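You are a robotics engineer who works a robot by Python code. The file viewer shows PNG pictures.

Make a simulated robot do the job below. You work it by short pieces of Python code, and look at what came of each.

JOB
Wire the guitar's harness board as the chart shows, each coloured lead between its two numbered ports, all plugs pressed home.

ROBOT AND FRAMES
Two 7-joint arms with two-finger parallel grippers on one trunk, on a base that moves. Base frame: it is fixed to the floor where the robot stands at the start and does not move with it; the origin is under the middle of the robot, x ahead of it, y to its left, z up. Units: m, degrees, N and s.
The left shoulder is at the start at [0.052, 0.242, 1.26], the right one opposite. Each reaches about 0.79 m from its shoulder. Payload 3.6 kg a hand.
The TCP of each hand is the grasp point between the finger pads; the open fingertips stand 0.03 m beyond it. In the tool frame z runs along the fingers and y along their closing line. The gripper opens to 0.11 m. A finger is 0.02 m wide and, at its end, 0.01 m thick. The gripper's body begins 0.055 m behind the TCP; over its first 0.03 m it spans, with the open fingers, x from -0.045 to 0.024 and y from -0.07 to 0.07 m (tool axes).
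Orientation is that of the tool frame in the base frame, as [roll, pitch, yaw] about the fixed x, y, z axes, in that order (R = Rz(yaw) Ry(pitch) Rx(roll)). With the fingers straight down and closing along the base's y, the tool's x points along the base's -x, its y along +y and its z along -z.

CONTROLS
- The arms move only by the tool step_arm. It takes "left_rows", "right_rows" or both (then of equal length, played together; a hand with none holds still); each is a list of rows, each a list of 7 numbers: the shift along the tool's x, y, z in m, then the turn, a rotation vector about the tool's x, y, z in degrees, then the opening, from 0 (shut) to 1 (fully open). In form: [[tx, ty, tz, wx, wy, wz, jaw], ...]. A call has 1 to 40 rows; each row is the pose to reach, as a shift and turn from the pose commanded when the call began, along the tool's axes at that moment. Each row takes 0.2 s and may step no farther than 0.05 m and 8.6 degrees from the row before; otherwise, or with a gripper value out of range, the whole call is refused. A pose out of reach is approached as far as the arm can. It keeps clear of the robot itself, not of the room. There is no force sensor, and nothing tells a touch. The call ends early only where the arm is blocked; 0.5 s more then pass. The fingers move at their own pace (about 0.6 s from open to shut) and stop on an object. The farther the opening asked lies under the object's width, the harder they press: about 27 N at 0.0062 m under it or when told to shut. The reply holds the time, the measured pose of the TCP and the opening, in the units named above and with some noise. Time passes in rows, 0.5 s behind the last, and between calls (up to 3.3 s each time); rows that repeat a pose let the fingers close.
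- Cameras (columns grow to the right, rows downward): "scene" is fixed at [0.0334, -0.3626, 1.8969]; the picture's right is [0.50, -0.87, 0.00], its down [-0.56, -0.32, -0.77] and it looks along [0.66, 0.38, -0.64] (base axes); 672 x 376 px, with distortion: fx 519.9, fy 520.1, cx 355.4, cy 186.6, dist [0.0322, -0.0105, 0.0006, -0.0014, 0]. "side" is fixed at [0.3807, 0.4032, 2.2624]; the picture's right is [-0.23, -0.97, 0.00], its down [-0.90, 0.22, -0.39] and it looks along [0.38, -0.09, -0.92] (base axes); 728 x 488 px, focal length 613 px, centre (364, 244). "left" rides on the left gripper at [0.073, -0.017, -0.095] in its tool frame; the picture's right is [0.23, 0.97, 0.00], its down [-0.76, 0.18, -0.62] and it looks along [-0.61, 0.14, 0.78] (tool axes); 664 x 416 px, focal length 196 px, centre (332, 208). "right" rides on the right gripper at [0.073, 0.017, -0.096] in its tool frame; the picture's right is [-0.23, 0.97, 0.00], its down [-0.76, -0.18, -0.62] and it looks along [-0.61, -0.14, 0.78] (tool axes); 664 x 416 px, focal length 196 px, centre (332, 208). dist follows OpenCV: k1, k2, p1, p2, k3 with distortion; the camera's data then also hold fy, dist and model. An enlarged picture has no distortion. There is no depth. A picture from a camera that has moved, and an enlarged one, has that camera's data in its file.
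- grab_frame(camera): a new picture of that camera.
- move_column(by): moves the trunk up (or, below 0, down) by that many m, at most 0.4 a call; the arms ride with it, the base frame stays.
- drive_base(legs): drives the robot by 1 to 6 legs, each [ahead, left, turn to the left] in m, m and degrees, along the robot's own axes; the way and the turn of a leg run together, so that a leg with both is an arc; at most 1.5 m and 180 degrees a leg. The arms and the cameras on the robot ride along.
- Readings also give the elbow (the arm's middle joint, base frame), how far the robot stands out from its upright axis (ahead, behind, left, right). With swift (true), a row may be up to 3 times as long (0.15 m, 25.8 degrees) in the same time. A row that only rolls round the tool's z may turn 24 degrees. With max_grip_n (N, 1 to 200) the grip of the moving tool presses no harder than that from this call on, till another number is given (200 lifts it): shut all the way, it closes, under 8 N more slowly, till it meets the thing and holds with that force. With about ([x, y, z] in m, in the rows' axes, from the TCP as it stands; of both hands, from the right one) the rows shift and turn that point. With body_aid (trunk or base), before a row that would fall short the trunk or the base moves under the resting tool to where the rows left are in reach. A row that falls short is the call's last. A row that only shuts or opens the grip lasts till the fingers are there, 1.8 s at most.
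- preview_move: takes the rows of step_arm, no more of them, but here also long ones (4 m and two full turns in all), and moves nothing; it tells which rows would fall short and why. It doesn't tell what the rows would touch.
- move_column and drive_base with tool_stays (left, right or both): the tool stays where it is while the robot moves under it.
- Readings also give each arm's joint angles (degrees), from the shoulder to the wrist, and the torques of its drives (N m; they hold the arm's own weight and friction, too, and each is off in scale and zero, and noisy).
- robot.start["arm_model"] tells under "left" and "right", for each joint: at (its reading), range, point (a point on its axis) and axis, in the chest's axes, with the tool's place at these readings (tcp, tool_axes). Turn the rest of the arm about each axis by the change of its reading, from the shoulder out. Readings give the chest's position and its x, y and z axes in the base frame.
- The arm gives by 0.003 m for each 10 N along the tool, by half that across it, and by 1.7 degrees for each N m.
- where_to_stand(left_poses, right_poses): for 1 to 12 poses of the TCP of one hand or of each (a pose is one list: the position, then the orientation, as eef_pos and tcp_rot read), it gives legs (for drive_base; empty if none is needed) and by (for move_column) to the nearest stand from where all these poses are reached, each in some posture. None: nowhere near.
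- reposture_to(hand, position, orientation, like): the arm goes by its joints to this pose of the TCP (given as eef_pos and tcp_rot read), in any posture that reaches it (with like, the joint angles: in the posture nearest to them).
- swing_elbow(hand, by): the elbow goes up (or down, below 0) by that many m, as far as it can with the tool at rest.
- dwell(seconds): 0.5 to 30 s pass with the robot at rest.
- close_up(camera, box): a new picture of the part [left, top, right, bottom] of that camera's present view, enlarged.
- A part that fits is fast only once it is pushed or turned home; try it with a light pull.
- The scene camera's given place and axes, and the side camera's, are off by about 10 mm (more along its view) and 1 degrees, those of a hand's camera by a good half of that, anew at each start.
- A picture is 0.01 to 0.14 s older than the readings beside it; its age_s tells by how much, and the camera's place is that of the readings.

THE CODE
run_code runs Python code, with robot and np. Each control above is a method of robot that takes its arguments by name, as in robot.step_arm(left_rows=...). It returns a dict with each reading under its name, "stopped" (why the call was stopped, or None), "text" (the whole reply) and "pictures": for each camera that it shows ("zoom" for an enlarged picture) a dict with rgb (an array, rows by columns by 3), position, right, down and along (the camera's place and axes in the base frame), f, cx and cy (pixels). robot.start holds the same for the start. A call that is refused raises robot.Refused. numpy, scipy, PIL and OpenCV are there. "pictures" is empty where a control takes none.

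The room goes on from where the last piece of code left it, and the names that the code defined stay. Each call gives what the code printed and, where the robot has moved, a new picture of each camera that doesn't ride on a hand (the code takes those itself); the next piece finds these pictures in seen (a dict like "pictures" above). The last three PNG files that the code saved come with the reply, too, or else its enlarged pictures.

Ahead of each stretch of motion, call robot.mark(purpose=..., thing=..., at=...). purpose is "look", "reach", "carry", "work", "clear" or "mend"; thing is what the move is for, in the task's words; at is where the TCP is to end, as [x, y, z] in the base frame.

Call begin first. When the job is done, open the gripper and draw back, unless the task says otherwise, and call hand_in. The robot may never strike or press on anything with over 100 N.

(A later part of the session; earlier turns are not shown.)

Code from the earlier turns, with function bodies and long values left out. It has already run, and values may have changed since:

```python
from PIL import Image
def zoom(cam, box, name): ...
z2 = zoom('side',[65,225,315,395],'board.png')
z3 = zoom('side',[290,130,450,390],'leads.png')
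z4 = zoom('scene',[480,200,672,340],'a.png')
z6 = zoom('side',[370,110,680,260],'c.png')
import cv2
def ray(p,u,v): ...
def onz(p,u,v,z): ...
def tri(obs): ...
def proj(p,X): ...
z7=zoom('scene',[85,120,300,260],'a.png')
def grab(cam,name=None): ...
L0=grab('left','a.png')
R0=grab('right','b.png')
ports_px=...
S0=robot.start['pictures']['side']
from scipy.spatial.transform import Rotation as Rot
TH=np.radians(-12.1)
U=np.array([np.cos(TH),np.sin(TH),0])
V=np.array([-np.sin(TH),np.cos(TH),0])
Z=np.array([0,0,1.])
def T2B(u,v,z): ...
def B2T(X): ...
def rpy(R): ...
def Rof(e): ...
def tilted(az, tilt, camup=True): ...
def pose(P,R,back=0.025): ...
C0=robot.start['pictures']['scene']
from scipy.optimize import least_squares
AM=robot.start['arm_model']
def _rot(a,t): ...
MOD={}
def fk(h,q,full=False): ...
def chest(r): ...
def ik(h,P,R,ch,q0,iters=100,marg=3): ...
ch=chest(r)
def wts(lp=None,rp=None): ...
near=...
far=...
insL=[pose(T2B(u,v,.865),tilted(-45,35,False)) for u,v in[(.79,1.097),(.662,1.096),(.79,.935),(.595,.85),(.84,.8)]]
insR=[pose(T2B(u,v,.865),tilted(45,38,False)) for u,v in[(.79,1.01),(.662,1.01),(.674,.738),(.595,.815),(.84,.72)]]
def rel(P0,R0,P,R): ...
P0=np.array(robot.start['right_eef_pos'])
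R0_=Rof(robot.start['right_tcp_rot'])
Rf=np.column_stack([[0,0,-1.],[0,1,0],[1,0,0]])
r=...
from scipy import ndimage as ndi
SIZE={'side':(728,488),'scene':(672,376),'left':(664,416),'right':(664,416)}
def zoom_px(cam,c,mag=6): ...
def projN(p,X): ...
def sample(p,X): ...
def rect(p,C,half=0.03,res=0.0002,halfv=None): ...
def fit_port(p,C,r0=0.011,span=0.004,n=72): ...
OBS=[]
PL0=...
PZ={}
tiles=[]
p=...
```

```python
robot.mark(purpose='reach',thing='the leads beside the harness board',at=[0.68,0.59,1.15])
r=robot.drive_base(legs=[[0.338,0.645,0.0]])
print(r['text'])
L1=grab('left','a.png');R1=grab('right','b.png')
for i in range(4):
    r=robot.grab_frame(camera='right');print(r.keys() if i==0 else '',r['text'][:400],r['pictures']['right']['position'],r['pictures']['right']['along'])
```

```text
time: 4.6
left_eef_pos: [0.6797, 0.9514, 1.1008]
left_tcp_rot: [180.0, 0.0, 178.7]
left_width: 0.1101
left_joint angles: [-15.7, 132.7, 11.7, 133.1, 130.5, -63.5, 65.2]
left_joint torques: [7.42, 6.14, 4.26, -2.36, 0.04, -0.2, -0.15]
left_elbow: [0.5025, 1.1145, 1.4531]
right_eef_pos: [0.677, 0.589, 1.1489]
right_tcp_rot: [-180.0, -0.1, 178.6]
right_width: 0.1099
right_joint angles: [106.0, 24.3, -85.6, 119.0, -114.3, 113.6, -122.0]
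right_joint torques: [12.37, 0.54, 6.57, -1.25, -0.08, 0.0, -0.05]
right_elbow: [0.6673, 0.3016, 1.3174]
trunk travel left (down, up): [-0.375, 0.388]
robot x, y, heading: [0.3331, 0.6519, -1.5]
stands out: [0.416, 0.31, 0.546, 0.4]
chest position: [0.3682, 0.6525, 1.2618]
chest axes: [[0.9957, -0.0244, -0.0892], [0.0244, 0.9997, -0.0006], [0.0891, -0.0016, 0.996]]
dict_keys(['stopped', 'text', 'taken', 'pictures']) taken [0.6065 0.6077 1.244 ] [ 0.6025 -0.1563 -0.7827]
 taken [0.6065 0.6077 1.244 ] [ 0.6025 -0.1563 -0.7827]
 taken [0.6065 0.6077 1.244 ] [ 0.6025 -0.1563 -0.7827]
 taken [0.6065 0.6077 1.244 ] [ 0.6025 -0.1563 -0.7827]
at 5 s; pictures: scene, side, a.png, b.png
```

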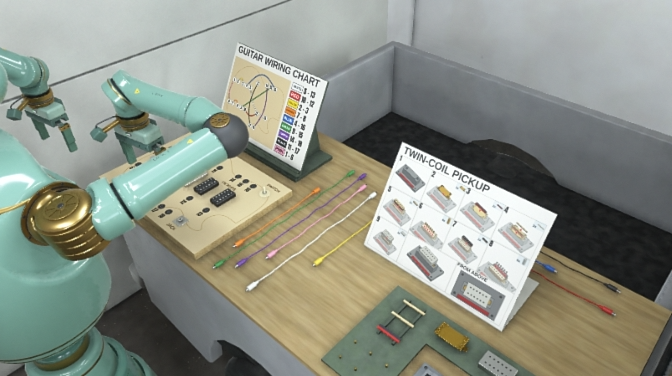

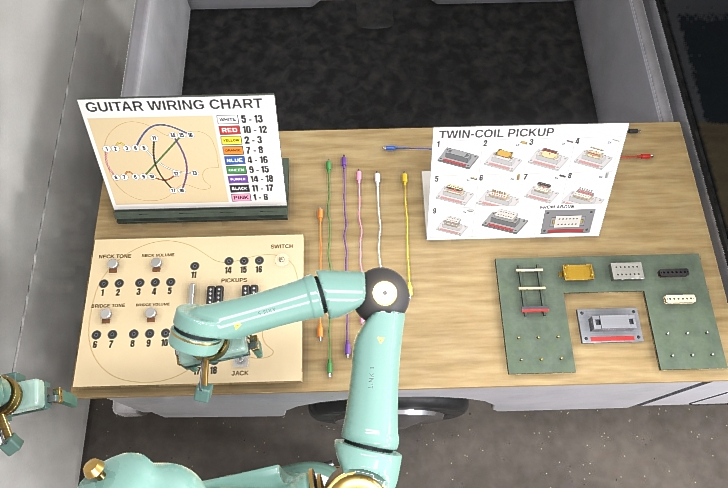

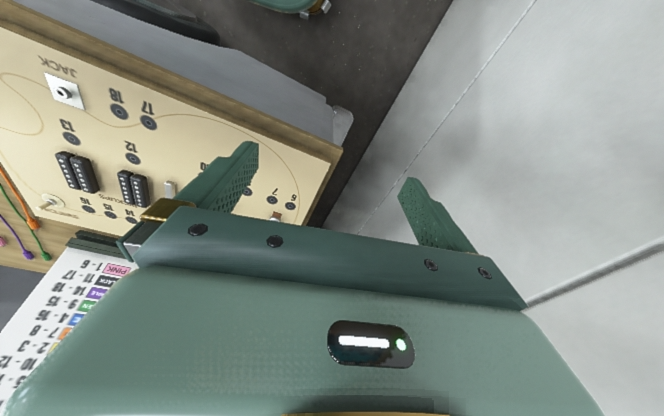

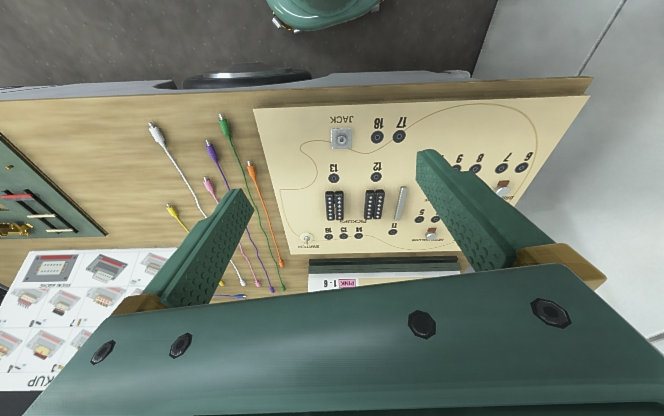

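```python
def tile(ims,name,cols=2):
    h=max(i.shape[0] for i in ims);w=max(i.shape[1] for i in ims);rows=(len(ims)+cols-1)//cols
    o=np.zeros((h*rows,w*cols,3),np.uint8)
    for k,i in enumerate(ims):o[(k//cols)*h:(k//cols)*h+i.shape[0],(k%cols)*w:(k%cols)*w+i.shape[1]]=i
    Image.fromarray(o).save(name)
FT={}
FT['L-']=zoom_px('left',(240,165));FT['L+']=zoom_px('left',(418,198));FT['R-']=zoom_px('right',(228,212));FT['R+']=zoom_px('right',(445,175))
tile([FT[k]['rgb'] for k in FT],'a.png')
for k in FT:print(k,FT[k]['f'],FT[k]['cx'],FT[k]['cy'])
a=zoom_px('side',(45,395));b=zoom_px('scene',(62,135));c=zoom_px('scene',(140,150));d=zoom_px('side',(10,420))
tile([a['rgb'],b['rgb'],c['rgb'],d['rgb']],'b.png')
```

```text
L- 1172.5 883.5 465.8
L+ 1172.5 -183.5 267.9
R- 1172.5 955.4 184.0
R+ 1172.5 -345.3 405.8
at 5 s; pictures: a.png, b.png
```

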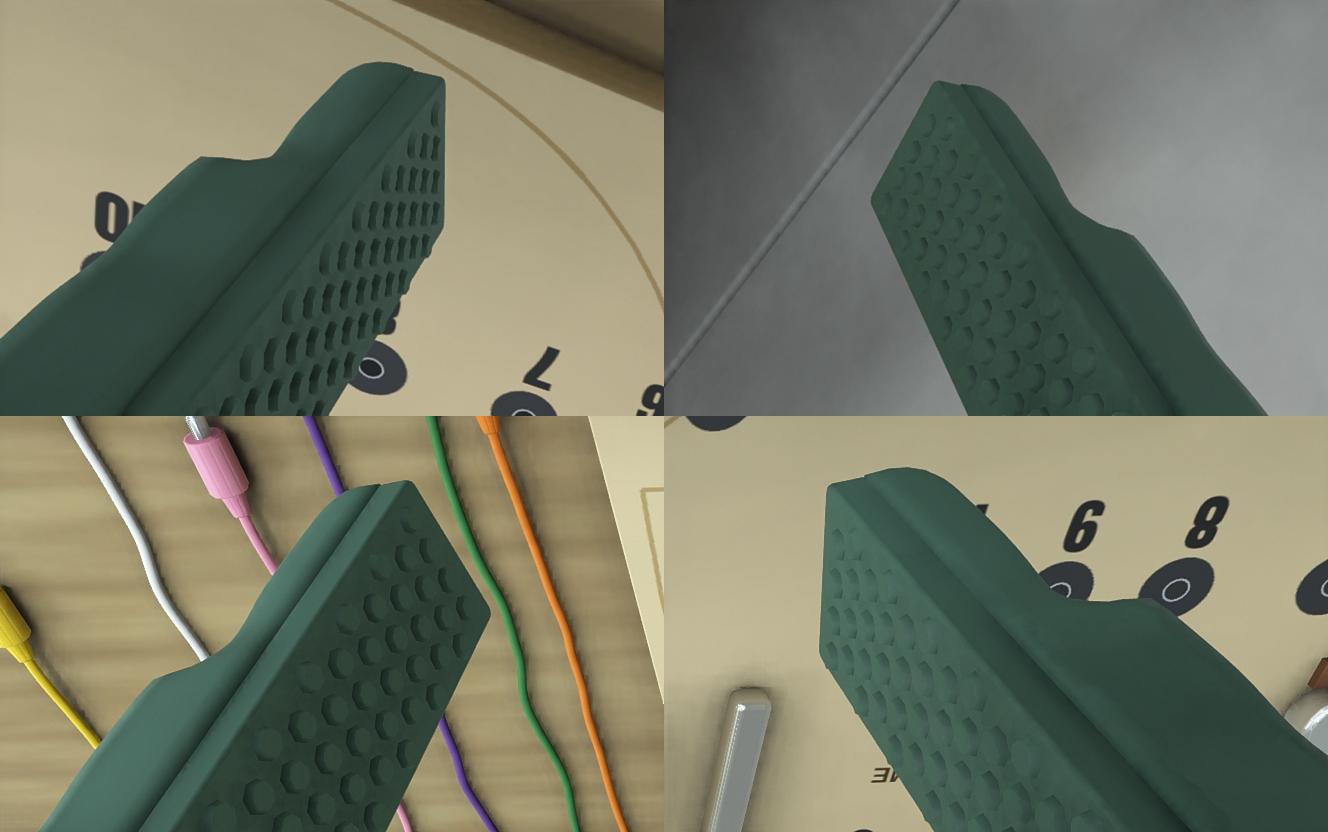

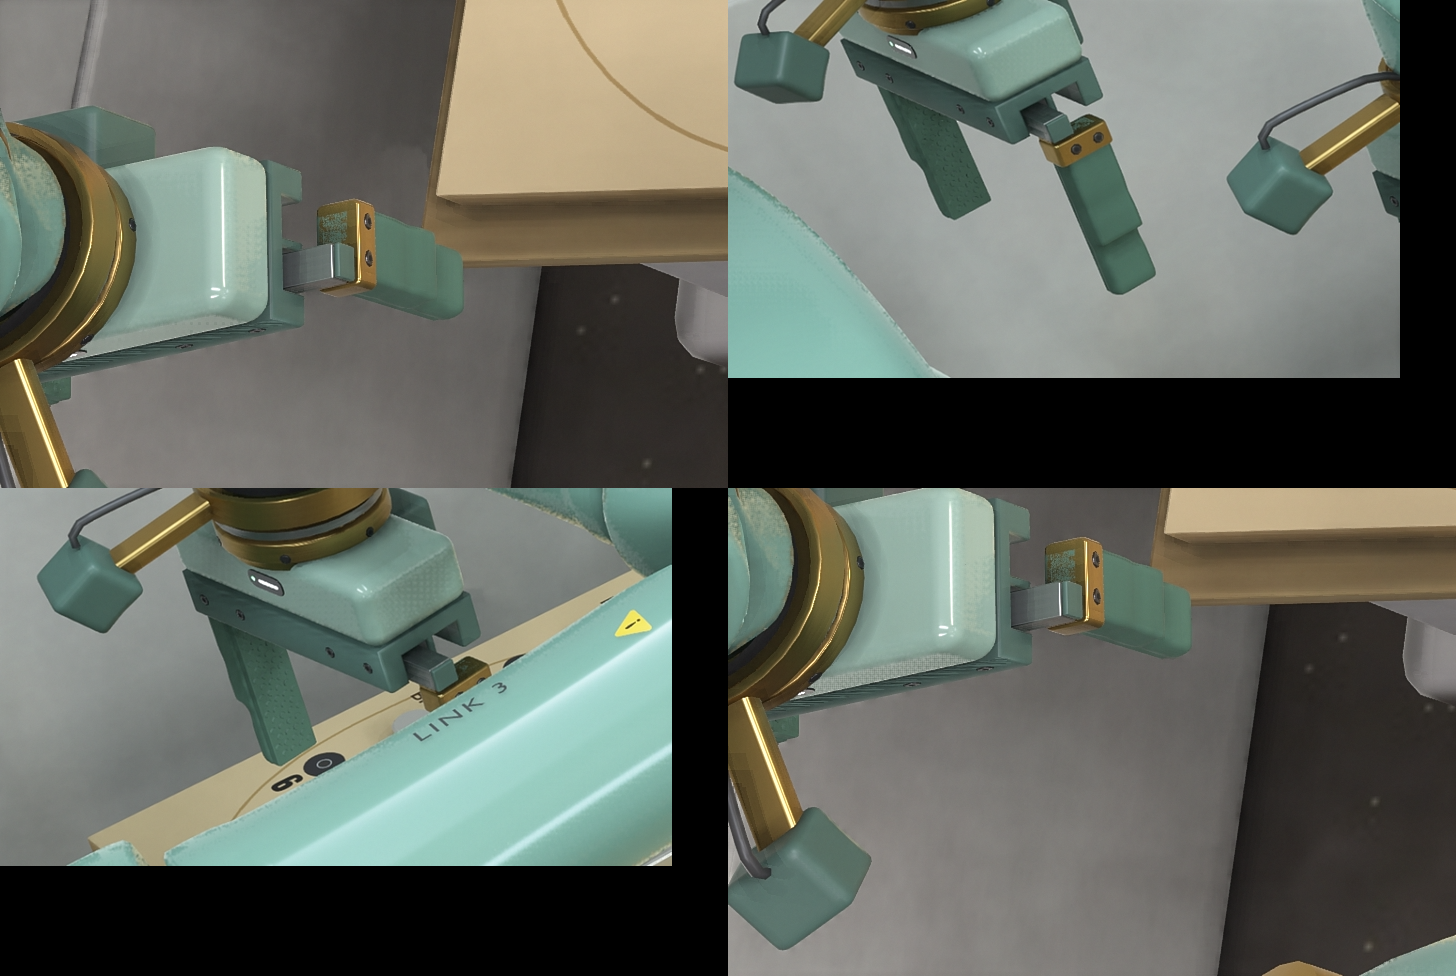

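```python
print(L0['position'],L1['position'],R0['position'],R1['position'])
def camT(p):
    return np.array(p['position'],float),Rot.from_matrix(np.column_stack([p['right'],p['down'],p['along']])).as_matrix()
for h,p,P,e in [('left',L0,[0.3363,0.3069,1.1026],[-180,0,-179.9]),('left',L1,[0.6797,0.9514,1.1008],[180,0,178.7]),('right',R0,[0.3444,-0.054,1.1488],[180,0,180]),('right',R1,[0.677,0.589,1.1489],[-180,-0.1,178.6])]:
    c,Rc=camT(p);Rt=Rof(e);print(h,Rt.T@(c-P),(Rt.T@Rc).ravel())
NOM={}
Rl=Rot.from_matrix(np.column_stack([[0.2262,0.9741,0],[-0.7622,0.177,-0.6226],[-0.6065,0.1408,0.7825]])).as_matrix()
Rr=Rot.from_matrix(np.column_stack([[-0.2262,0.9741,0],[-0.7622,-0.177,-0.6226],[-0.6065,-0.1408,0.7825]])).as_matrix()
NOM['left']=(np.array([0.073,-0.017,-0.0953]),Rl);NOM['right']=(np.array([0.073,0.017,-0.0957]),Rr)
FOBS=[('left','L-',(+1,-1),(444.5,79)),('left','L-',(-1,-1),(443.5,228)),('left','L+',(1,1),(272,81)),('left','L+',(-1,1),(207,201)),
('right','R-',(1,-1),(412,65)),('right','R-',(-1,-1),(491,196)),('right','R+',(1,1),(164,70)),('right','R+',(-1,1),(155,237))]
FOBS=[dict(cam=h,s=s,w=0.11,xy=np.array([(uv[0]-FT[k]['cx'])/FT[k]['f'],(uv[1]-FT[k]['cy'])/FT[k]['f']])) for h,k,s,uv in FOBS]
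DEL={}
for h in('left','right'):
    def res(x):
        c=NOM[h][0]+NOM[h][1]@x[:3];R=NOM[h][1]@Rot.from_rotvec(x[3:6]).as_matrix();o=[]
        for f in FOBS:
            if f['cam']==h:
                X=R.T@(np.array([f['s'][0]*x[6],f['s'][1]*0.055,0.03])-c);o+=list((X[:2]/X[2]-f['xy'])*1172/1.5)
        return o+list(x[:6]/[.006,.006,.02,.012,.012,.012])+[(x[6]-0.01)/0.001]
    s=least_squares(res,[0]*6+[0.01],x_scale=0.01);print(h,s.x[:3],np.degrees(s.x[3:6]),s.x[6],np.round(s.fun,1));DEL[h]=s.x[:6]
```

```text
[0.2633 0.2904 1.1977] [0.6062 0.9335 1.1963] [ 0.2715 -0.0381  1.2451] [0.6065 0.6077 1.244 ]
left [ 0.073  -0.0164 -0.0951] [ 0.2256 -0.7624 -0.6064  0.9742  0.1757  0.1415 -0.0013 -0.6227  0.7824]
left [ 0.0731 -0.0196 -0.0955] [ 0.2254 -0.7612 -0.608   0.9743  0.1764  0.1404  0.0004 -0.624   0.7814]
right [ 0.0729  0.0159 -0.0963] [-0.2266 -0.7623 -0.6063  0.974  -0.1761 -0.1425  0.0018 -0.6228  0.7824]
right [ 0.0711  0.017  -0.095 ] [-0.2276 -0.761  -0.6075  0.9737 -0.1783 -0.1415 -0.0006 -0.6238  0.7816]
left [-0.0017  0.0067 -0.0012] [-0.1143  0.052  -0.3283] 0.00951909608069058 [-0.2  0.   0.2  0.   0.1  0.  -0.1 -0.1 -0.3  1.1 -0.1 -0.2  0.1 -0.5
 -0.5]
right [ 0.0022 -0.0042  0.02  ] [ 0.0681  0.3703 -0.1706] 0.009353650327203785 [-0.2 -0.1  0.2  0.  -0.4  0.1  0.4 -0.   0.4 -0.7  1.   0.1  0.5 -0.2
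 -0.6]
at 5 s; pictures: none, as the robot has not moved
```

```python
DEL['side']=np.zeros(6);DEL['scene']=np.zeros(6)
def fixT(c,R,d): return c+R@d[:3],R@Rot.from_rotvec(d[3:6]).as_matrix()
def fix(p,cam=None,extra=None):
    cam=cam or p['cam'];c,R=fixT(*camT(p),DEL[cam])
    if extra is not None:c,R=fixT(c,R,extra)
    q=dict(p);q.update(position=c,right=R[:,0],down=R[:,1],along=R[:,2],cam=cam);return q
PORT={o['lm']:onz(o['p'],*o['uv'],0.85) for o in OBS if o['cam']=='side'}
for o in OBS:
    o['view']=o['cam'];o['T']=camT(o['p']);o['xy']=(o['uv']-[o['p']['cx'],o['p']['cy']])/o['p']['f']
def find_disc(p,X,half=0.018):
    im=rect(p,X,half+0.012,0.0004).astype(float)
    valid=im.sum(-1)>0;g=np.where(valid,im[...,0],130)
    n=int(0.0135/0.0004);yy,xx=np.mgrid[-n:n+1,-n:n+1]*0.0004;rr=np.hypot(xx,yy)
    k=np.where((rr>0.0115)&(rr<0.0135),1.,0);k2=np.where((rr>0.006)&(rr<0.0105),1.,0);k=k/k.sum()-k2/k2.sum()
    s=cv2.filter2D(g,-1,k);m=int(0.012/0.0004);s[:m]=s[-m:]=-999;s[:,:m]=s[:,-m:]=-999
    i,j=np.unravel_index(np.argmax(s),s.shape);h=half+0.012
    return X-(i*0.0004-h)*U-(j*0.0004-h)*V,s[i,j]
def grabp(cam):
    p=dict(grab(cam));p['cam']=cam;return p
def zoom3(cam,X,mag=6,full=None):
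    full=full or grabp(cam);return zoom_px(cam,proj(fix(full,cam),X),mag)
NV=[0]
def look_ports(cam,ks=None,half=0.006,minq=0.8,verbose=True,maxd=0.6,record=True):
    full=grabp(cam);ff=fix(full);W,H=SIZE[cam];NV[0]+=1;view=cam+str(NV[0]) if cam in('left','right') else cam;out={}
    for k in (ks or PORT):
        X=PORT[k];d=X-ff['position'];dep=d@ff['along']
        if dep<0.03 or (cam in('left','right') and np.linalg.norm(d)>maxd):continue
        uv=proj(ff,X)
        if not(6<uv[0]<W-6 and 6<uv[1]<H-6):continue
        mag=float(np.clip(H/(0.05*ff['f']/dep*np.linalg.norm(d)/dep),2,6))
        p=zoom_px(cam,uv,mag);pf=fix(p);X1,sc=find_disc(pf,X,half)
        if sc<40:continue
        f=fit_port(pf,X1)
        if f is None or f[2]<minq or abs(f[1]-0.011)>0.0008:continue
        uv=projN(pf,f[0]);out[k]=f[0]-X
        if record:OBS.append(dict(cam=cam,view=view,lm=k,T=camT(p),xy=(uv-[p['cx'],p['cy']])/p['f']))
        if verbose:print(cam,k,np.round(B2T(f[0]-X)[:2]*1000,2),round(f[1]*1000,2),round(f[2],2))
    return out
look_ports('left',half=0.018);look_ports('right',half=0.018);
```

```text
at 5 s; pictures: 152_zoom.png, 153_zoom.png, 154_zoom.png
```

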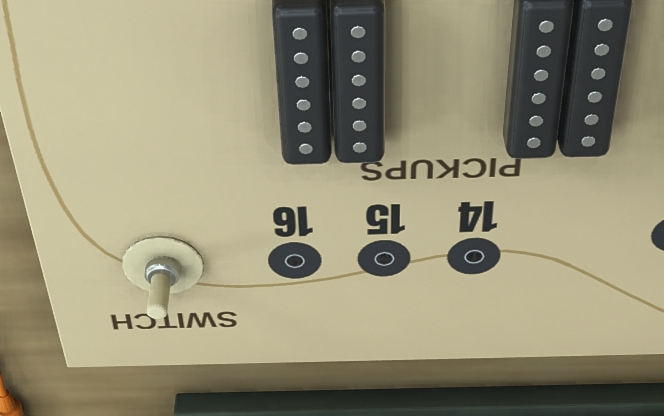

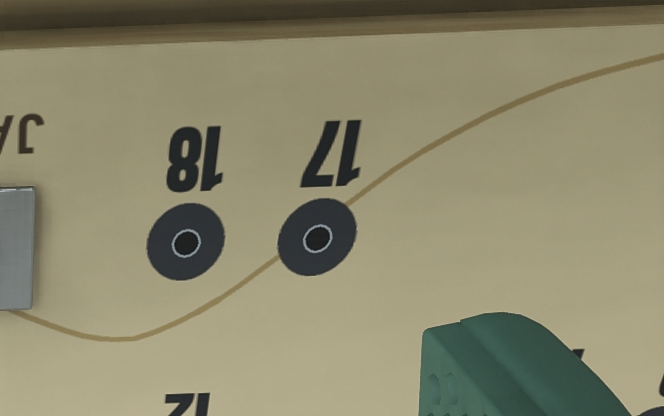

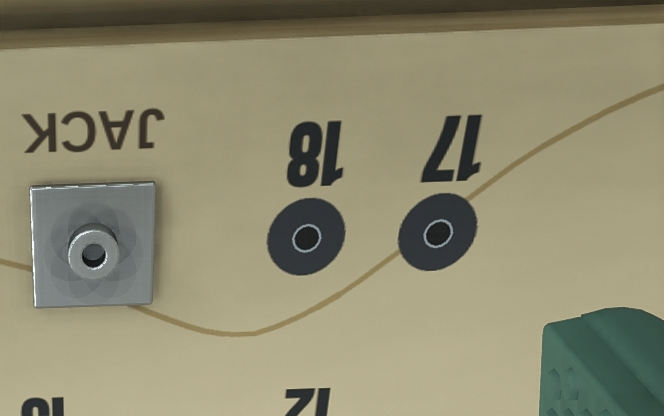

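```python
for cam,k in [('right',17),('right',13),('right',16),('right',6),('left',17),('left',13)]:
    p=fix(zoom3(cam,PORT[k]));X1,sc=find_disc(p,PORT[k],0.018);f=fit_port(p,X1);print(cam,k,B2T(X1-PORT[k]),sc,f)
Image.fromarray(rect(p,PORT[k],0.03,0.0002)).save('a.png')
```

```text
right 17 [ 0.0096 -0.0032  0.    ] 79.56375301832037 (array([0.7685, 0.7021, 0.85  ]), np.float64(0.012212601395547413), 1.0)
right 13 [ 0.0164 -0.0156  0.    ] 88.52347920958776 (array([0.826, 0.56 , 0.85 ]), np.float64(0.012165638743011064), 1.0)
right 16 [ 0.0076 -0.018   0.    ] 80.60890321437273 (array([0.9774, 0.5076, 0.85  ]), np.float64(0.010280036835171064), 0.20833333333333334)
right 6 [ 0.0172 -0.0176  0.    ] 81.62843368556302 (array([0.8904, 0.9099, 0.85  ]), np.float64(0.012229530601221195), 1.0)
left 17 [-0.0124  0.0036  0.    ] 2.377935247336138 None
left 13 [0.0064 0.018  0.    ] 62.505737577811765 (array([0.8234, 0.5943, 0.85  ]), np.float64(0.0097220798699245), 0.3333333333333333)
at 5 s; pictures: a.png
```

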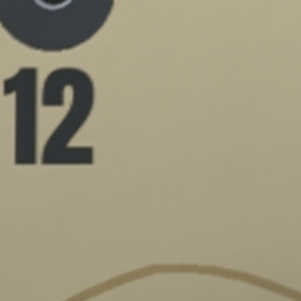

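```python
from scipy.sparse import lil_matrix
MAN=[]
for cam,p,d in [('right',R1,{17:(399,136),18:(377,137),12:(376,177),13:(334,178),16:(329,236),15:(343,236),14:(358,236),11:(393,232),6:(522,167),7:(501,168),8:(475,169)}),('left',L1,{18:(119,111),17:(149,123),13:(71,138),12:(133,158),7:(272,200),6:(290,205),16:(89,209),15:(110,213),14:(130,217)})]:
    for k,uv in d.items():MAN.append(dict(cam=cam,view=cam+'m',lm=k,T=camT(p),xy=(np.array(uv)+.5-[p['cx'],p['cy']])/p['f'],sig=0.004))
CAMS=['side','scene','left','right'];ZB=0.85;VW={};PAD=[0.0095,0.03]
def ba(obs,sp=0.0004,sr=0.0012,verbose=True):
    global ZB
    views=sorted({o['view'] for o in obs if o['cam'] in('left','right')});vi={v:i for i,v in enumerate(views)}
    x0=np.r_[np.concatenate([DEL[c] for c in CAMS]),ZB,np.concatenate([PORT[k][:2] for k in range(1,19)]),PAD,np.concatenate([VW.get(v,np.zeros(6)) for v in views])]
    oc=np.array([o['T'][0] for o in obs]);oR=np.array([o['T'][1] for o in obs]);ci=np.array([CAMS.index(o['cam']) for o in obs]);li=np.array([o['lm']-1 for o in obs]);wi=np.array([vi.get(o['view'],-1) for o in obs]);xy=np.array([o['xy'] for o in obs])
    sg=np.array([o.get('sig',0.0001 if o['cam'] in('side','scene') else 0.0004) for o in obs])
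    pri=np.r_[[.012,.012,.035,.018,.018,.018]*2,[.006,.006,.02,.011,.011,.011]*2]
    def res(x):
        D=x[:24].reshape(4,6);P=np.c_[x[25:61].reshape(18,2),np.full(18,x[24])];W=np.vstack([x[63:].reshape(-1,6),np.zeros(6)])
        X=np.einsum('nji,nj->ni',oR,P[li]-oc)-D[ci,:3];X=Rot.from_rotvec(D[ci,3:]).inv().apply(X)-W[wi,:3];X=Rot.from_rotvec(W[wi,3:]).inv().apply(X)
        o=[((X[:,:2]/X[:,2:]-xy)/sg[:,None]).ravel(),x[:24]/pri,(W[:-1]/([sp]*3+[sr]*3)).ravel(),[(x[61]-0.01)/0.001,(x[62]-0.03)/0.0007]]
        for f in FOBS:
            c,R=fixT(*NOM[f['cam']],D[CAMS.index(f['cam'])]);X=R.T@(np.array([f['s'][0]*x[61],f['s'][1]*f['w']/2,x[62]])-c);o.append((X[:2]/X[2]-f['xy'])/0.002)
        return np.concatenate(o)
    s=least_squares(res,x0,x_scale=0.002,loss='soft_l1',f_scale=2.0,max_nfev=60);x=s.x
    for i,c in enumerate(CAMS):DEL[c]=x[6*i:6*i+6].copy()
    ZB=x[24];PAD[:]=x[61:63]
    for k in range(18):PORT[k+1]=np.r_[x[25+2*k:27+2*k],ZB]
    for v in views:VW[v]=x[63+6*vi[v]:69+6*vi[v]].copy()
    if verbose:
        sd=np.sqrt(np.diag(np.linalg.inv(s.jac.T@s.jac)))
        for i,c in enumerate(CAMS):print(c,np.round(DEL[c][:3]*1000,2),np.round(np.degrees(DEL[c][3:]),2),'sd',np.round(sd[6*i:6*i+3]*1000,2),'rms',np.round(np.sqrt(np.mean(s.fun[:2*len(obs)].reshape(-1,2)[ci==i]**2)),2))
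        print('ZB',round(ZB,5),'+-',round(sd[24],5),'pad',np.round(PAD,4),'p12',B2T(PORT[12]),sd[47:49])
        for v in views[-12:]:print(' ',v,np.round(VW[v][:3]*1000,2),np.round(np.degrees(VW[v][3:]),3),sum(o['view']==v for o in obs))
    return s
ba(OBS+MAN)
look_ports('left');look_ports('right');
s=ba(OBS)
Image.fromarray(np.zeros((8,8,3),np.uint8)).save('a.png')
```

```text
side [ 2.3  -5.98 10.08] [-0.28  0.17  0.34] sd [7.25 8.85 8.47] rms 0.13
scene [-4.19 -3.71 -3.16] [0.82 0.39 0.53] sd [ 5.48  3.7  10.03] rms 0.22
left [-3.14  5.88 -1.12] [-0.42  0.53 -0.27] sd [0.69 0.99 0.68] rms 0.91
right [ 3.18 -4.2  20.14] [ 0.08  0.   -0.22] sd [0.77 0.81 0.62] rms 0.36
ZB 0.89918 +- 0.00276 pad [0.0094 0.03  ] p12 [0.6625 0.8001 0.8992] [0.0022 0.0014]
  leftm [ 0.01  0.01 -0.01] [-0.005  0.008 -0.005] 9
  rightm [-0.01 -0.01  0.02] [ 0.002 -0.005  0.001] 11
left 6 [-0.05 -0.18] 10.66 1.0
left 7 [-0.01 -0.29] 10.59 1.0
left 12 [ 0.81 -0.49] 10.6 1.0
left 13 [ 1.02 -0.45] 10.61 1.0
left 14 [ 2.58 -0.65] 10.63 0.86
left 15 [ 2.66 -0.8 ] 10.62 1.0
left 17 [ 0.25 -0.52] 10.6 1.0
left 18 [ 0.35 -0.43] 10.6 1.0
right 5 [-0.49 -0.83] 10.47 1.0
right 6 [-0.26 -0.98] 10.6 1.0
right 7 [-0.32 -0.92] 10.54 1.0
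right 11 [-0.59 -0.81] 10.47 1.0
right 12 [-0.24 -0.64] 10.56 1.0
right 13 [-0.27 -0.63] 10.57 1.0
right 14 [-0.59 -0.65] 10.53 1.0
right 15 [-0.53 -0.67] 10.53 1.0
right 16 [-0.46 -0.67] 10.6 1.0
right 17 [-0.29 -0.6 ] 10.58 1.0
right 18 [-0.3  -0.59] 10.58 1.0
side [ 1.84 -4.97 10.33] [-0.22  0.16  0.13] sd [3.69 4.08 4.15] rms 0.12
scene [-1.   -5.01 -2.13] [0.8  0.26 0.37] sd [2.49 1.89 4.77] rms 0.23
left [-3.2   6.85 -0.94] [-0.05  0.55 -0.21] sd [0.3  0.56 0.66] rms 0.12
right [ 2.8  -4.36 20.07] [ 0.    0.16 -0.34] sd [0.3  0.53 0.61] rms 0.17
ZB 0.89929 +- 0.00114 pad [0.0094 0.03  ] p12 [0.6618 0.7999 0.8993] [0.0009 0.0005]
  left3 [-0.03  0.24  0.05] [-0.018  0.005 -0.002] 8
  right4 [-0.07 -0.25 -0.05] [ 0.011  0.    -0.044] 11
at 5 s; pictures: a.png
```

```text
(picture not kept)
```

```python
import time
DIM=dict(R=0.00605,L=0.0215,Rp=0.0026,Lp=0.0105,Lr=0.0105,r1=0.0035,r2=0.0023)
def basis(d):
    a=np.cross(d,[0.3,0.5,0.81]);a/=np.linalg.norm(a);return a,np.cross(d,a)
def ring(C,d,s,r,n=48):
    a,b=basis(d);t=np.linspace(0,2*np.pi,n,endpoint=False);return C+d*s+r*(np.cos(t)[:,None]*a+np.sin(t)[:,None]*b)
def hull(uv): return cv2.convexHull(uv.astype(np.float32))[:,0,:].astype(float)
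def parts(p,C,d,D=None):
    D=D or DIM;h=D['L']/2;b=0.0006
    body=np.vstack([ring(C,d,h,D['R']-b*.5),ring(C,d,h-b,D['R']),ring(C,d,-h+b,D['R']),ring(C,d,-h,D['R']-b*.5)])
    pin=np.vstack([ring(C,d,h,D['Rp'],24)]+[ring(C,d,h+D['Lp']-D['Rp']+D['Rp']*np.sin(t),D['Rp']*np.cos(t),24) for t in(0,.4,.8,1.2,1.5)])
    rel_=np.vstack([ring(C,d,-h,D['r1'],24),ring(C,d,-h-D['Lr'],D['r2'],24)])
    return [projN(p,x) for x in(body,pin,rel_)]
def draw_plug(p,C,d,im=None,col=(255,0,255),D=None):
    im=p['rgb'].copy() if im is None else im
    for uv in parts(p,C,d,D):cv2.polylines(im,[np.round((hull(uv)-.5)*16).astype(np.int32)],True,col,1,cv2.LINE_AA,4)
    return im
def colscore(rgb,name):
    f=cv2.GaussianBlur(rgb.astype(np.float32),(0,0),0.8);hsv=cv2.cvtColor(f/255,cv2.COLOR_RGB2HSV);H,S,Vv=hsv[...,0],hsv[...,1],hsv[...,2]
    sg=lambda x,w:1/(1+np.exp(-np.clip(x/w,-30,30)));dh=lambda h:np.abs((H-h+180)%360-180)
    if name=='orange':return sg(14-dh(22),2)*sg(S-0.6,0.04)*sg(Vv-0.3,0.04)
    if name=='yellow':return sg(12-dh(52),2)*sg(S-0.58,0.04)*sg(Vv-0.3,0.04)
    if name=='green':return sg(22-dh(125),3)*sg(S-0.3,0.04)*sg(Vv-0.12,0.02)
    if name=='purple':return sg(25-dh(270),4)*sg(S-0.25,0.04)*sg(Vv-0.12,0.02)
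    if name=='pink':return sg(28-dh(332),4)*sg(S-0.13,0.02)*sg(Vv-0.3,0.04)
    if name=='red':return sg(14-dh(0),2)*sg(S-0.5,0.04)*sg(Vv-0.15,0.03)
    if name=='blue':return sg(20-dh(220),3)*sg(S-0.42,0.04)*sg(Vv-0.15,0.03)
    if name=='white':return sg(0.15-S,0.02)*sg(Vv-0.5,0.04)
    if name=='black':return sg(0.27-S,0.03)*sg(0.36-Vv,0.03)
def poly_mask(shape,uv,grow=0):
    m=np.zeros(shape,np.uint8);cv2.fillConvexPoly(m,np.round((hull(np.clip(uv,-5000,5000))-.5)*16).astype(np.int32),1,cv2.LINE_8,4)
    if grow:m=cv2.dilate(m,np.ones((2*grow+1,2*grow+1),np.uint8))
    return m>0
def edge_pts(p,sc,C,d,rng,occ=None,D=None,lab=None):
    B,Pn,Rl=parts(p,C,d,D);out=[]
    for pi,(uv,others) in enumerate([(B,[Rl]),(Rl,[B])]):
        H_=hull(uv);H2=np.vstack([H_,H_[:1]]);cl=np.r_[0,np.cumsum(np.linalg.norm(np.diff(H2,axis=0),axis=1))]
        n=90 if pi==0 else 36;t=(np.arange(n)+.5)/n*cl[-1];q=np.c_[np.interp(t,cl,H2[:,0]),np.interp(t,cl,H2[:,1])]
        j=np.searchsorted(cl,t)-1;e=H2[j+1]-H2[j];N=np.c_[e[:,1],-e[:,0]]/np.linalg.norm(e,axis=1)[:,None];N*=np.sign(((q-H_.mean(0))*N).sum(1))[:,None]
        oh=[hull(o).astype(np.float32) for o in others]+[hull(Pn).astype(np.float32)]
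        cab=projN(p,C-d*((D or DIM)['L']/2+(D or DIM)['Lr']));cw=np.linalg.norm(np.ptp(Rl[24:],axis=0))*0.55
        ts=np.arange(-rng-4,rng+4.01,0.5)
        for qi,ni in zip(q,N):
            if any(cv2.pointPolygonTest(o,(float(qi[0]),float(qi[1])),True)>-2 for o in oh):continue
            if pi==1 and np.linalg.norm(qi-cab)<cw:continue
            L=qi+ts[:,None]*ni-.5
            if L.min()<0 or L[:,0].max()>sc.shape[1]-1 or L[:,1].max()>sc.shape[0]-1:continue
            g=ndi.map_coordinates(sc,[L[:,1],L[:,0]],order=1);k=np.r_[np.ones(7),0,-np.ones(7)]/7;cr=np.correlate(g,k,'same');cr[:8]=0;cr[-8:]=0
            j=int(np.argmax(cr*(1-0.3*(ts/(rng+4))**2)))
            if cr[j]<0.45:continue
            tt=ts[j]
            if lab is not None:
                G=np.stack([ndi.map_coordinates(lab[...,c],[L[:,1],L[:,0]],order=1) for c in range(3)],1);dg=np.linalg.norm(np.gradient(G,axis=0),axis=1)[j-4:j+5]**3;tt=float(ts[j-4:j+5]@dg/dg.sum())
            x=qi+tt*ni
            if occ is not None and occ[int(np.clip(x[1],0,occ.shape[0]-1)),int(np.clip(x[0],0,occ.shape[1]-1))]:continue
            out.append((pi,x,ni))
    return out
def edge_res(p,C,d,E,D=None):
    if not E:return np.zeros(0)
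    B,Pn,Rl=parts(p,C,d,D);pi=np.array([e[0] for e in E]);x=np.array([e[1] for e in E]);N=np.array([e[2] for e in E]);o=np.zeros(len(E))
    for i,uv in enumerate((B,Rl)):
        m=pi==i
        if m.any():
            H_=hull(uv);e=np.roll(H_,-1,0)-H_;l=np.linalg.norm(e,axis=1);k=l>1e-3;n=np.c_[e[k,1],-e[k,0]]/l[k,None];n*=np.sign(((H_[k]-H_.mean(0))*n).sum(1))[:,None]
            o[m]=(x[m]@n.T-(H_[k]*n).sum(1)).max(1)*(1 if i==0 else 0.6)
    return o
def coarse_shift(p,sc,C,d,maxpx,occ=None):
    B,Pn,Rl=parts(p,C,d);m=(poly_mask(sc.shape,B)|poly_mask(sc.shape,Rl));m2=cv2.dilate(m.astype(np.uint8),np.ones((13,13),np.uint8))>0
    k=m/m.sum()-0.7*(m2&~m)/max(1,(m2&~m).sum());ys,xs=np.where(m2)
    t=k[ys.min():ys.max()+1,xs.min():xs.max()+1].astype(np.float32);s2=np.pad(sc.astype(np.float32),maxpx)
    r=cv2.matchTemplate(s2[ys.min():ys.max()+1+2*maxpx,xs.min():xs.max()+1+2*maxpx],t,cv2.TM_CCORR);i,j=np.unravel_index(np.argmax(r),r.shape)
    return np.array([j-maxpx,i-maxpx],float),r.max()
def fit_plug(views,name,make,x0,prior=None,rngs=(14,8,4,3),occs=None,xs=None):
    # make(x)->(C,d[,D]); views: corrected pictures
    scs=[colscore(p['rgb'],name) for p in views];labs=[cv2.cvtColor(cv2.GaussianBlur(p['rgb'].astype(np.float32)/255,(0,0),0.6),cv2.COLOR_RGB2Lab) for p in views];x=np.array(x0,float);occs=occs or [None]*len(views)
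    def mk(x):
        m=make(x);return (m[0],m[1],m[2] if len(m)>2 else None)
    for rg in rngs:
        C,d,D=mk(x);Es=[edge_pts(p,sc,C,d,rg,oc,D,lb) for p,sc,oc,lb in zip(views,scs,occs,labs)]
        def res(x):
            C,d,D=mk(x);return np.concatenate([edge_res(p,C,d,E,D) for p,E in zip(views,Es)]+([np.array(prior(x))*1.0] if prior else []))
        if sum(map(len,Es))<8:return x,dict(n=[len(E) for E in Es],rms=99,Es=Es)
        def jac(x):
            h=2e-5*np.ones(len(x)) if xs is None else np.array(xs)*0.02;return np.stack([(res(x+h[i]*np.eye(len(x))[i])-res(x-h[i]*np.eye(len(x))[i]))/(2*h[i]) for i in range(len(x))],1)
        s=least_squares(res,x,jac=jac,loss='cauchy',f_scale=max(0.8,rg/4),x_scale=xs if xs is not None else 1e-3,max_nfev=15);x=s.x
    n=sum(map(len,Es));return x,dict(n=[len(E) for E in Es],rms=float(np.median(np.abs(s.fun[:n]))),Es=Es)
def hdir(az,el=0):return (U*np.cos(az)+V*np.sin(az))*np.cos(el)+Z*np.sin(el)
PLUG={};ims=[]
for (n,e),(X,p,p2) in PZ.items():
    pf=fix(p);p2f=fix(p2);C=onz(pf,*projN(p,X),0.887);az=np.pi if e=='near' else 0.
    sh,_=coarse_shift(pf,colscore(pf['rgb'],n),C,hdir(az),25);C=onz(pf,*(projN(pf,C)+sh),0.887)
    views=[pf]
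    if (n,e)!=('yellow','far'):
        sh,_=coarse_shift(p2f,colscore(p2f['rgb'],n),C,hdir(az),25);C=tri([(pf,*projN(pf,C)),(p2f,*(projN(p2f,C)+sh))])[0];views.append(p2f)
    mk=lambda x:(x[:3],hdir(x[3],x[4]),dict(DIM,R=x[5],L=x[6]))
    x,info=fit_plug(views,n,mk,[*C,az,0,DIM['R'],DIM['L']],prior=lambda x:[x[4]/0.1,(x[2]-0.887)/0.01],rngs=(6,4,3),xs=[1e-3]*3+[.05,.05,1e-3,1e-3])
    PLUG[n,e]=x;print(n,e,B2T(x[:3]),np.round(np.degrees(x[3:5]),1),np.round(x[5:]*1000,2),info['n'],round(info['rms'],2))
    for v in views:
        im=draw_plug(v,*mk(x)[:2],D=mk(x)[2]);c=projN(v,x[:3]).astype(int);ims.append(cv2.resize(im[max(0,c[1]-70):c[1]+70,max(0,c[0]-60):c[0]+60],None,fx=1.5,fy=1.5))
tile(ims,'a.png',8)
```

```text
orange near [0.6487 0.56   0.8815] [179.8  -0.1] [ 5.98 21.71] [85, 84] 0.07
orange far [0.9486 0.5597 0.8813] [-0.2  0.2] [ 5.97 21.93] [81, 78] 0.11
green near [0.5661 0.5387 0.8815] [179.9  -0.3] [ 5.81 21.66] [86, 82] 0.17
green far [1.0841 0.5385 0.8812] [-0.2  0.5] [ 5.91 21.79] [78, 74] 0.1
purple near [0.6078 0.4985 0.8817] [179.9  -0.5] [ 5.89 21.8 ] [86, 84] 0.1
purple far [1.0952 0.4991 0.8815] [-0.1  0.2] [ 5.96 21.84] [78, 75] 0.08
pink near [0.6791 0.462  0.8816] [179.9  -0.3] [ 6.   21.86] [84, 80] 0.1
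pink far [1.0529 0.462  0.8815] [-0.   0.1] [ 6.06 21.91] [78, 76] 0.13
white near [0.5748 0.4163 0.8817] [179.8   0.1] [ 6.05 21.91] [86, 82] 0.12
white far [1.0454 0.4152 0.8817] [-0.3  0. ] [ 6.09 21.85] [80, 75] 0.14
yellow near [0.7431 0.3498 0.8818] [179.1  -0.2] [ 6.01 21.9 ] [83, 79] 0.11
yellow far [1.0394 0.3463 0.8886] [-0.6  2.5] [ 5.94 21.81] [80] 0.06
at 5 s; pictures: a.png
```

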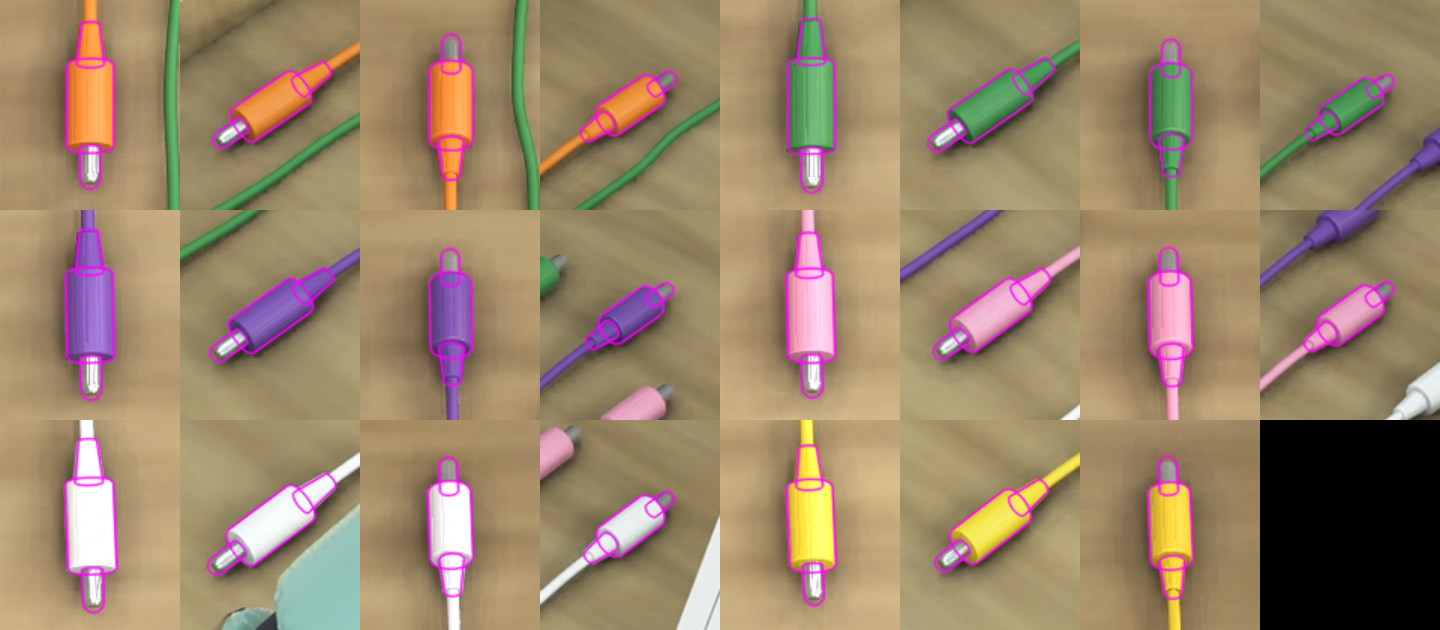

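```python
DIM.update(R=0.006,L=0.022,Rp=0.0025,Lp=0.010,Lr=0.010,r1=0.0035,r2=0.0023)
ZT=ZB-0.0238
Sf=fix(S0,'side');Cf=fix(C0,'scene')
for n,a,b in [('poster TL',(433,127),(402,142)),('poster TR',(629,122),(557,214)),('poster BL',(427,240),(364,245)),('poster BR',(599,236),(501,331)),('chart TL',(78,99),(237,43)),('chart TR',(274,94),(328,82)),('stand FR',(288,219),(297,181)),('board NR',(302,380),(195,257)),('switch top',(282,257),(265,186))]:
    X,e=tri([(Sf,*a),(Cf,*b)]);print(n,B2T(X),np.round(e,3))
print('poster foot rear',B2T(onz(fix(z4,'scene'),238,223,ZT)),B2T(onz(fix(z6,'side'),122,211,ZT)))
print('knob',B2T(tri([(fix(z2,'side'),141,110),(fix(z7,'scene'),317,59)])[0]),B2T(tri([(fix(z2,'side'),251,251),(fix(z7,'scene'),279,136)])[0]))
print('pickup',B2T(tri([(fix(z2,'side'),521,184),(fix(z7,'scene'),430,189)])[0]))
for v in [(70,396),(727,381),(680,122),(300,131)]: print('table',B2T(onz(Sf,*v,ZT)))
print('red',B2T(onz(fix(z6,'side'),648,177,ZT+.006)),B2T(onz(fix(z4,'scene'),420,296,ZT+.006)))
print('black',B2T(onz(fix(z6,'side'),619,118,ZT+.006)),B2T(onz(fix(z4,'scene'),433,236,ZT+.006)))
print('blue',B2T(onz(fix(z6,'side'),48,157,ZT+.006)),B2T(onz(fix(z4,'scene'),268,186,ZT+.006)))
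for k in PORT:print(k,B2T(PORT[k]),end=' ')
far=[pose(PLUG[n,'far'][:3],tilted(0,52)) for n in PL0];near=[pose(PLUG[n,'near'][:3],tilted(180,52)) for n in PL0]
print();print(robot.where_to_stand(right_poses=far)['text']);print(robot.where_to_stand(right_poses=near)['text'])
for p in far+near:print(robot.where_to_stand(right_poses=[p])['text'].replace('\n',' '))
```

```text
poster TL [1.0235 0.303  1.14  ] [0.001 0.001]
poster TR [ 1.0241 -0.1178  1.1416] [0.001 0.001]
poster BL [0.8722 0.3003 0.8786] [0. 0.]
poster BR [ 0.8692 -0.1186  0.8841] [0. 0.]
chart TL [1.096  1.059  1.1643] [0.002 0.002]
chart TR [1.1011 0.6416 1.1624] [0.001 0.001]
stand FR [0.9393 0.6389 0.8813] [0.002 0.002]
board NR [0.5393 0.6004 0.888 ] [0.001 0.001]
switch top [0.8198 0.6447 0.931 ] [0.003 0.003]
poster foot rear [ 1.0675 -0.1164  0.8755] [1.0661 0.2999 0.8755]
knob [0.8203 1.0461 0.9083] [0.6981 0.9433 0.9095]
pickup [0.7498 0.7314 0.9118]
table [0.5216 1.1128 0.8755]
table [ 0.5149 -0.347   0.8755]
table [ 1.1959 -0.3954  0.8755]
table [1.1944 0.6139 0.8755]
red [ 1.09   -0.2801  0.8815] [ 1.091  -0.2772  0.8815]
black [ 1.1665 -0.2631  0.8815] [ 1.1667 -0.2602  0.8815]
blue [1.1328 0.3781 0.8815] [ 1.1234 -0.1184  0.8815]
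1 [0.7735 1.0634 0.8993] 2 [0.7735 1.0273 0.8993] 3 [0.7736 0.9796 0.8993] 4 [0.7736 0.9437 0.8993] 5 [0.7736 0.9077 0.8993] 6 [0.6517 1.0634 0.8993] 7 [0.6517 1.0274 0.8993] 8 [0.6517 0.9796 0.8993] 9 [0.6518 0.9437 0.8993] 10 [0.6518 0.9078 0.8993] 11 [0.8117 0.8547 0.8993] 12 [0.6618 0.7999 0.8993] 13 [0.6618 0.72   0.8993] 14 [0.8219 0.7749 0.8993] 15 [0.8219 0.7389 0.8993] 16 [0.8218 0.7031 0.8993] 17 [0.5869 0.8299 0.8993] 18 [0.5869 0.794  0.8993] 
legs: [[0.075, 0.0, 0.0]]
by: -0.2
legs: [[0.075, 0.0, 0.0], [0.0, 0.0, 15.0]]
by: -0.2
legs: [] by: -0.2
legs: [[0.075, 0.0, 0.0]] by: -0.2
legs: [[0.075, 0.0, 0.0], [0.0, 0.0, 15.0]] by: -0.2
legs: [[0.075, 0.0, 0.0]] by: -0.2
legs: [[0.075, 0.0, 0.0]] by: -0.2
legs: [[0.075, 0.0, 0.0]] by: -0.2
legs: [] by: -0.2
legs: [] by: -0.1
legs: [] by: -0.1
legs: [[0.075, 0.0, 0.0]] by: -0.1
legs: [] by: -0.1
legs: [[0.075, 0.0, 0.0], [0.0, 0.0, 15.0]] by: -0.2
at 5 s; pictures: scene, side
```

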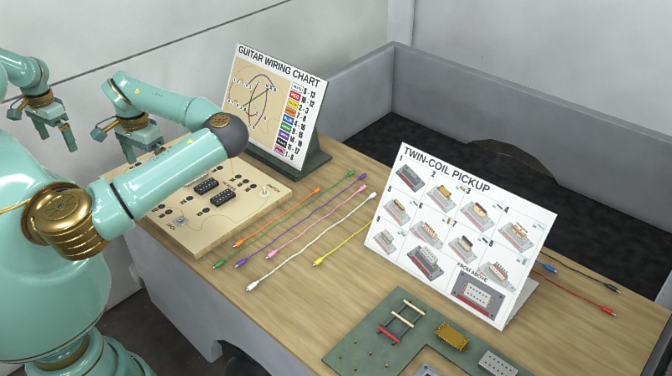

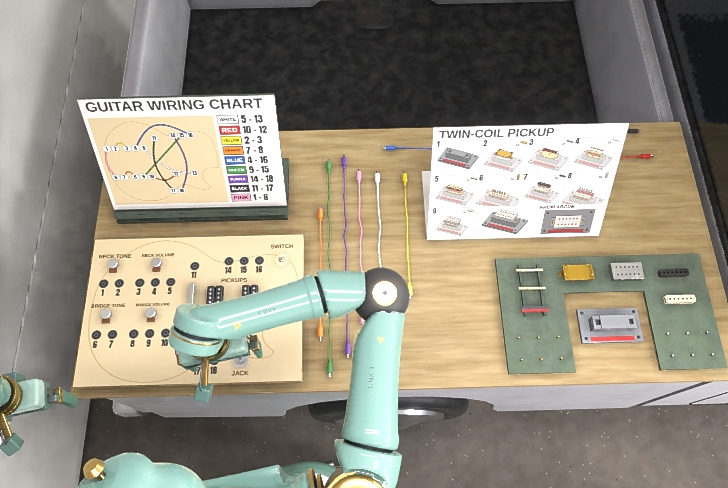

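```python
from scipy.spatial.transform import Slerp
ST=r=robot.start
ST={'left_joint angles':[-15.7,132.7,11.7,133.1,130.5,-63.5,65.2],'right_joint angles':[106.0,24.3,-85.6,119.0,-114.3,113.6,-122.0]}
def chest_guess(dz,bx=0.3331,by=0.6519,hd=-1.5):
    x=0.033-0.36*dz;pt=5.1-60*dz;Rz=Rot.from_euler('z',hd,degrees=True).as_matrix()
    return np.array([bx,by,0])+Rz@[x,0,1.262+dz],Rz@Rot.from_euler('y',pt,degrees=True).as_matrix()
def bend(q6):return np.degrees(np.arccos(0.25+0.75*np.cos(np.radians(q6))))
def simpath(h,poses,ch,q0,n=12,verbose=True):
    q=np.array(q0,float);p,R=fk(h,q);P0=ch[1]@p+ch[0];R0=ch[1]@R;out=[]
    for P,R in poses:
        sl=Slerp([0,1],Rot.from_matrix([R0,R]));me=0;ez=9
        for t in np.linspace(0,1,n+1)[1:]:
            q,e,el=ik(h,P0+(P-P0)*t,sl(t).as_matrix(),ch,q,iters=30);me=max(me,e);ez=min(ez,el[2])
        if verbose:print(h,np.round(q).astype(int),'err',round(e,4),'max',round(me,4),'elbow',np.round(B2T(el),2),'minz',round(ez,2))
        P0,R0=P,R;out.append(q.copy())
    return out
def tcp_for(C,R,c=np.array([-0.0027,0,0.030])):return C-R@c
for dz in(-0.15,-0.22):
    ch=chest_guess(dz);print(dz,B2T(ch[0]))
    Rn=tilted(180,52);Rf=tilted(0,52)
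    for n in('white','yellow'):
        print(n,'near')
        simpath('right',[(T2B(.65,.5,1.05),tilted(180,20)),(tcp_for(PLUG[n,'near'][:3],Rn),Rn),(T2B(.72,.55,1.2),tilted(180,0)),(T2B(.72,.62,1.35),tilted(60,38,False)),(PORT[13]+Z*.04,tilted(60,38,False)),(PORT[3]+Z*.04,tilted(60,38,False))],ch,ST['right_joint angles'])
    print('far')
    simpath('right',[(T2B(.75,.5,1.05),tilted(90,20)),(tcp_for(PLUG['purple','far'][:3],Rf),Rf),(T2B(.8,.55,1.2),tilted(0,20)),(T2B(.72,.62,1.35),tilted(100,38,False)),(PORT[13]+Z*.04,tilted(60,38,False))],ch,ST['right_joint angles'])
    simpath('left',[(T2B(.72,.95,1.05),tilted(-60,38,False)),(T2B(.72,.7,1.0),tilted(-60,38,False)),(PORT[5]+Z*.04,tilted(-60,38,False)),(PORT[6]+Z*.04,tilted(-60,38,False)),(PORT[17]+Z*.04,tilted(-90,38,False))],ch,ST['left_joint angles'])
```

```text
-0.15 [0.2746 0.7232 1.112 ]
white near
right [ 127   60  -96  109 -110  139 -169] err 0.0 max 0.0 elbow [0.55 0.27 1.17] minz 1.12
right [ 134   61 -144  109  -88  115 -169] err 0.0369 max 0.0369 elbow [0.54 0.26 1.17] minz 1.17
right [ 167   36 -131   89  -83  116 -169] err 0.0193 max 0.0312 elbow [0.5  0.35 1.33] minz 1.17
right [ 167   56 -110  100  -84   76 -169] err 0.1363 max 0.1363 elbow [0.51 0.27 1.25] minz 1.25
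right [ 131   39 -124  132 -132   44 -132] err 0.0 max 0.1159 elbow [0.6  0.36 1.21] minz 1.21
right [ 115   -8 -112   63  -96   45 -166] err 0.0 max 0.0 elbow [0.62 0.61 1.16] minz 1.16
yellow near
right [ 127   60  -96  109 -110  139 -169] err 0.0 max 0.0 elbow [0.55 0.27 1.17] minz 1.12
right [ 131   52 -144   84  -90  108 -169] err 0.1237 max 0.1237 elbow [0.57 0.29 1.18] minz 1.18
right [ 167   36 -133   88  -81  115 -169] err 0.0182 max 0.1106 elbow [0.53 0.33 1.3 ] minz 1.19
right [ 167   56 -110  100  -84   76 -169] err 0.1363 max 0.1363 elbow [0.51 0.27 1.25] minz 1.25
right [ 131   39 -124  132 -132   44 -132] err 0.0 max 0.1159 elbow [0.6  0.36 1.21] minz 1.21
right [ 115   -8 -112   63  -96   45 -166] err 0.0 max 0.0 elbow [0.62 0.61 1.16] minz 1.16
far
right [ 106   63  -70   99 -112  118  -79] err 0.0 max 0.0 elbow [0.55 0.26 1.12] minz 1.12
right [  86   23  -55   32 -153   47   12] err 0.0 max 0.0001 elbow [0.64 0.45 1.03] minz 1.03
right [ 130   41  -77   84 -145  142   -2] err 0.0 max 0.0001 elbow [0.59 0.35 1.22] minz 1.03
right [ 135   28  -56   53 -128  158   78] err 0.0001 max 0.0001 elbow [0.6  0.41 1.27] minz 1.23
right [  61   34  -46  132 -161  109  169] err 0.0006 max 0.0006 elbow [0.57 0.37 0.94] minz 0.93
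left [-44 134  64 100 144 -58 -15] err 0.0 max 0.0 elbow [0.42 1.2  1.22] minz 1.22
left [-63 144  79 117  96 -37  25] err 0.1044 max 0.1044 elbow [0.48 1.17 1.16] minz 1.16
left [-63 144  67  90 131 -46 -18] err 0.0046 max 0.0931 elbow [0.48 1.17 1.16] minz 1.16
left [-58 111  65 108 135 -59 -29] err 0.0 max 0.0 elbow [0.33 1.27 1.14] minz 1.14
left [-61 138  69 123 127 -47 -22] err 0.0 max 0.0 elbow [0.45 1.19 1.16] minz 1.14
-0.22 [0.2993 0.7279 1.042 ]
white near
right [ 164   55 -125  108  -90  132 -169] err 0.005 max 0.005 elbow [0.53 0.28 1.19] minz 1.04
right [ 151   67 -144  117  -91  128 -169] err 0.04 max 0.04 elbow [0.53 0.24 1.11] minz 1.11
right [ 167   40 -111   86  -99  134 -169] err 0.0338 max 0.0357 elbow [0.53 0.34 1.25] minz 1.13
right [ 152   54  -69   90  -98   96 -169] err 0.1541 max 0.1541 elbow [0.51 0.28 1.21] minz 1.21
right [ 141   44 -113  137 -117   54 -143] err 0.0 max 0.1348 elbow [0.6  0.34 1.16] minz 1.16
right [ 126   -4 -105   70  -99   54 -165] err 0.0 max 0.0 elbow [0.64 0.6  1.12] minz 1.12
yellow near
right [ 164   55 -125  108  -90  132 -169] err 0.005 max 0.005 elbow [0.53 0.28 1.19] minz 1.04
right [ 146   57 -144   90  -92  118 -169] err 0.1269 max 0.1269 elbow [0.57 0.28 1.13] minz 1.13
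right [ 167   40 -111   86  -99  134 -169] err 0.0338 max 0.1152 elbow [0.53 0.34 1.25] minz 1.14
right [ 152   54  -69   90  -98   96 -169] err 0.1541 max 0.1541 elbow [0.51 0.28 1.21] minz 1.21
right [ 141   44 -113  137 -117   54 -143] err 0.0 max 0.1348 elbow [0.6  0.34 1.16] minz 1.16
right [ 126   -4 -105   70  -99   54 -165] err 0.0 max 0.0 elbow [0.64 0.6  1.12] minz 1.12
far
right [ 120   63  -69   98 -113  131  -82] err 0.0 max 0.0 elbow [0.57 0.26 1.08] minz 1.03
right [  92   32  -56   54 -158   64   14] err 0.0001 max 0.0001 elbow [0.65 0.4  0.97] minz 0.97
right [ 146   37  -82   76 -146  151  -12] err 0.0 max 0.0001 elbow [0.6  0.37 1.2 ] minz 0.99
right [ 167   17 -125   28  -79  161   54] err 0.0016 max 0.0072 elbow [0.54 0.46 1.29] minz 1.21
right [ 167   27 -144  127  -44   21  169] err 0.0434 max 0.0434 elbow [0.55 0.4  1.27] minz 1.21
left [-30 134  64 100 153 -66 -10] err 0.0 max 0.0 elbow [0.42 1.21 1.18] minz 1.18
left [-44 144  77 109 106 -48  39] err 0.1617 max 0.1617 elbow [0.5  1.17 1.1 ] minz 1.1
left [-63 140  87  95 126 -65  -1] err 0.0 max 0.1447 elbow [0.49 1.19 1.07] minz 1.07
left [-62 106  89 113 138 -76 -14] err 0.0 max 0.0 elbow [0.33 1.28 1.05] minz 1.05
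left [-62 135  90 127 131 -65  -5] err 0.0 max 0.0 elbow [0.47 1.21 1.08] minz 1.05
at 5 s; pictures: none, as the robot has not moved
```

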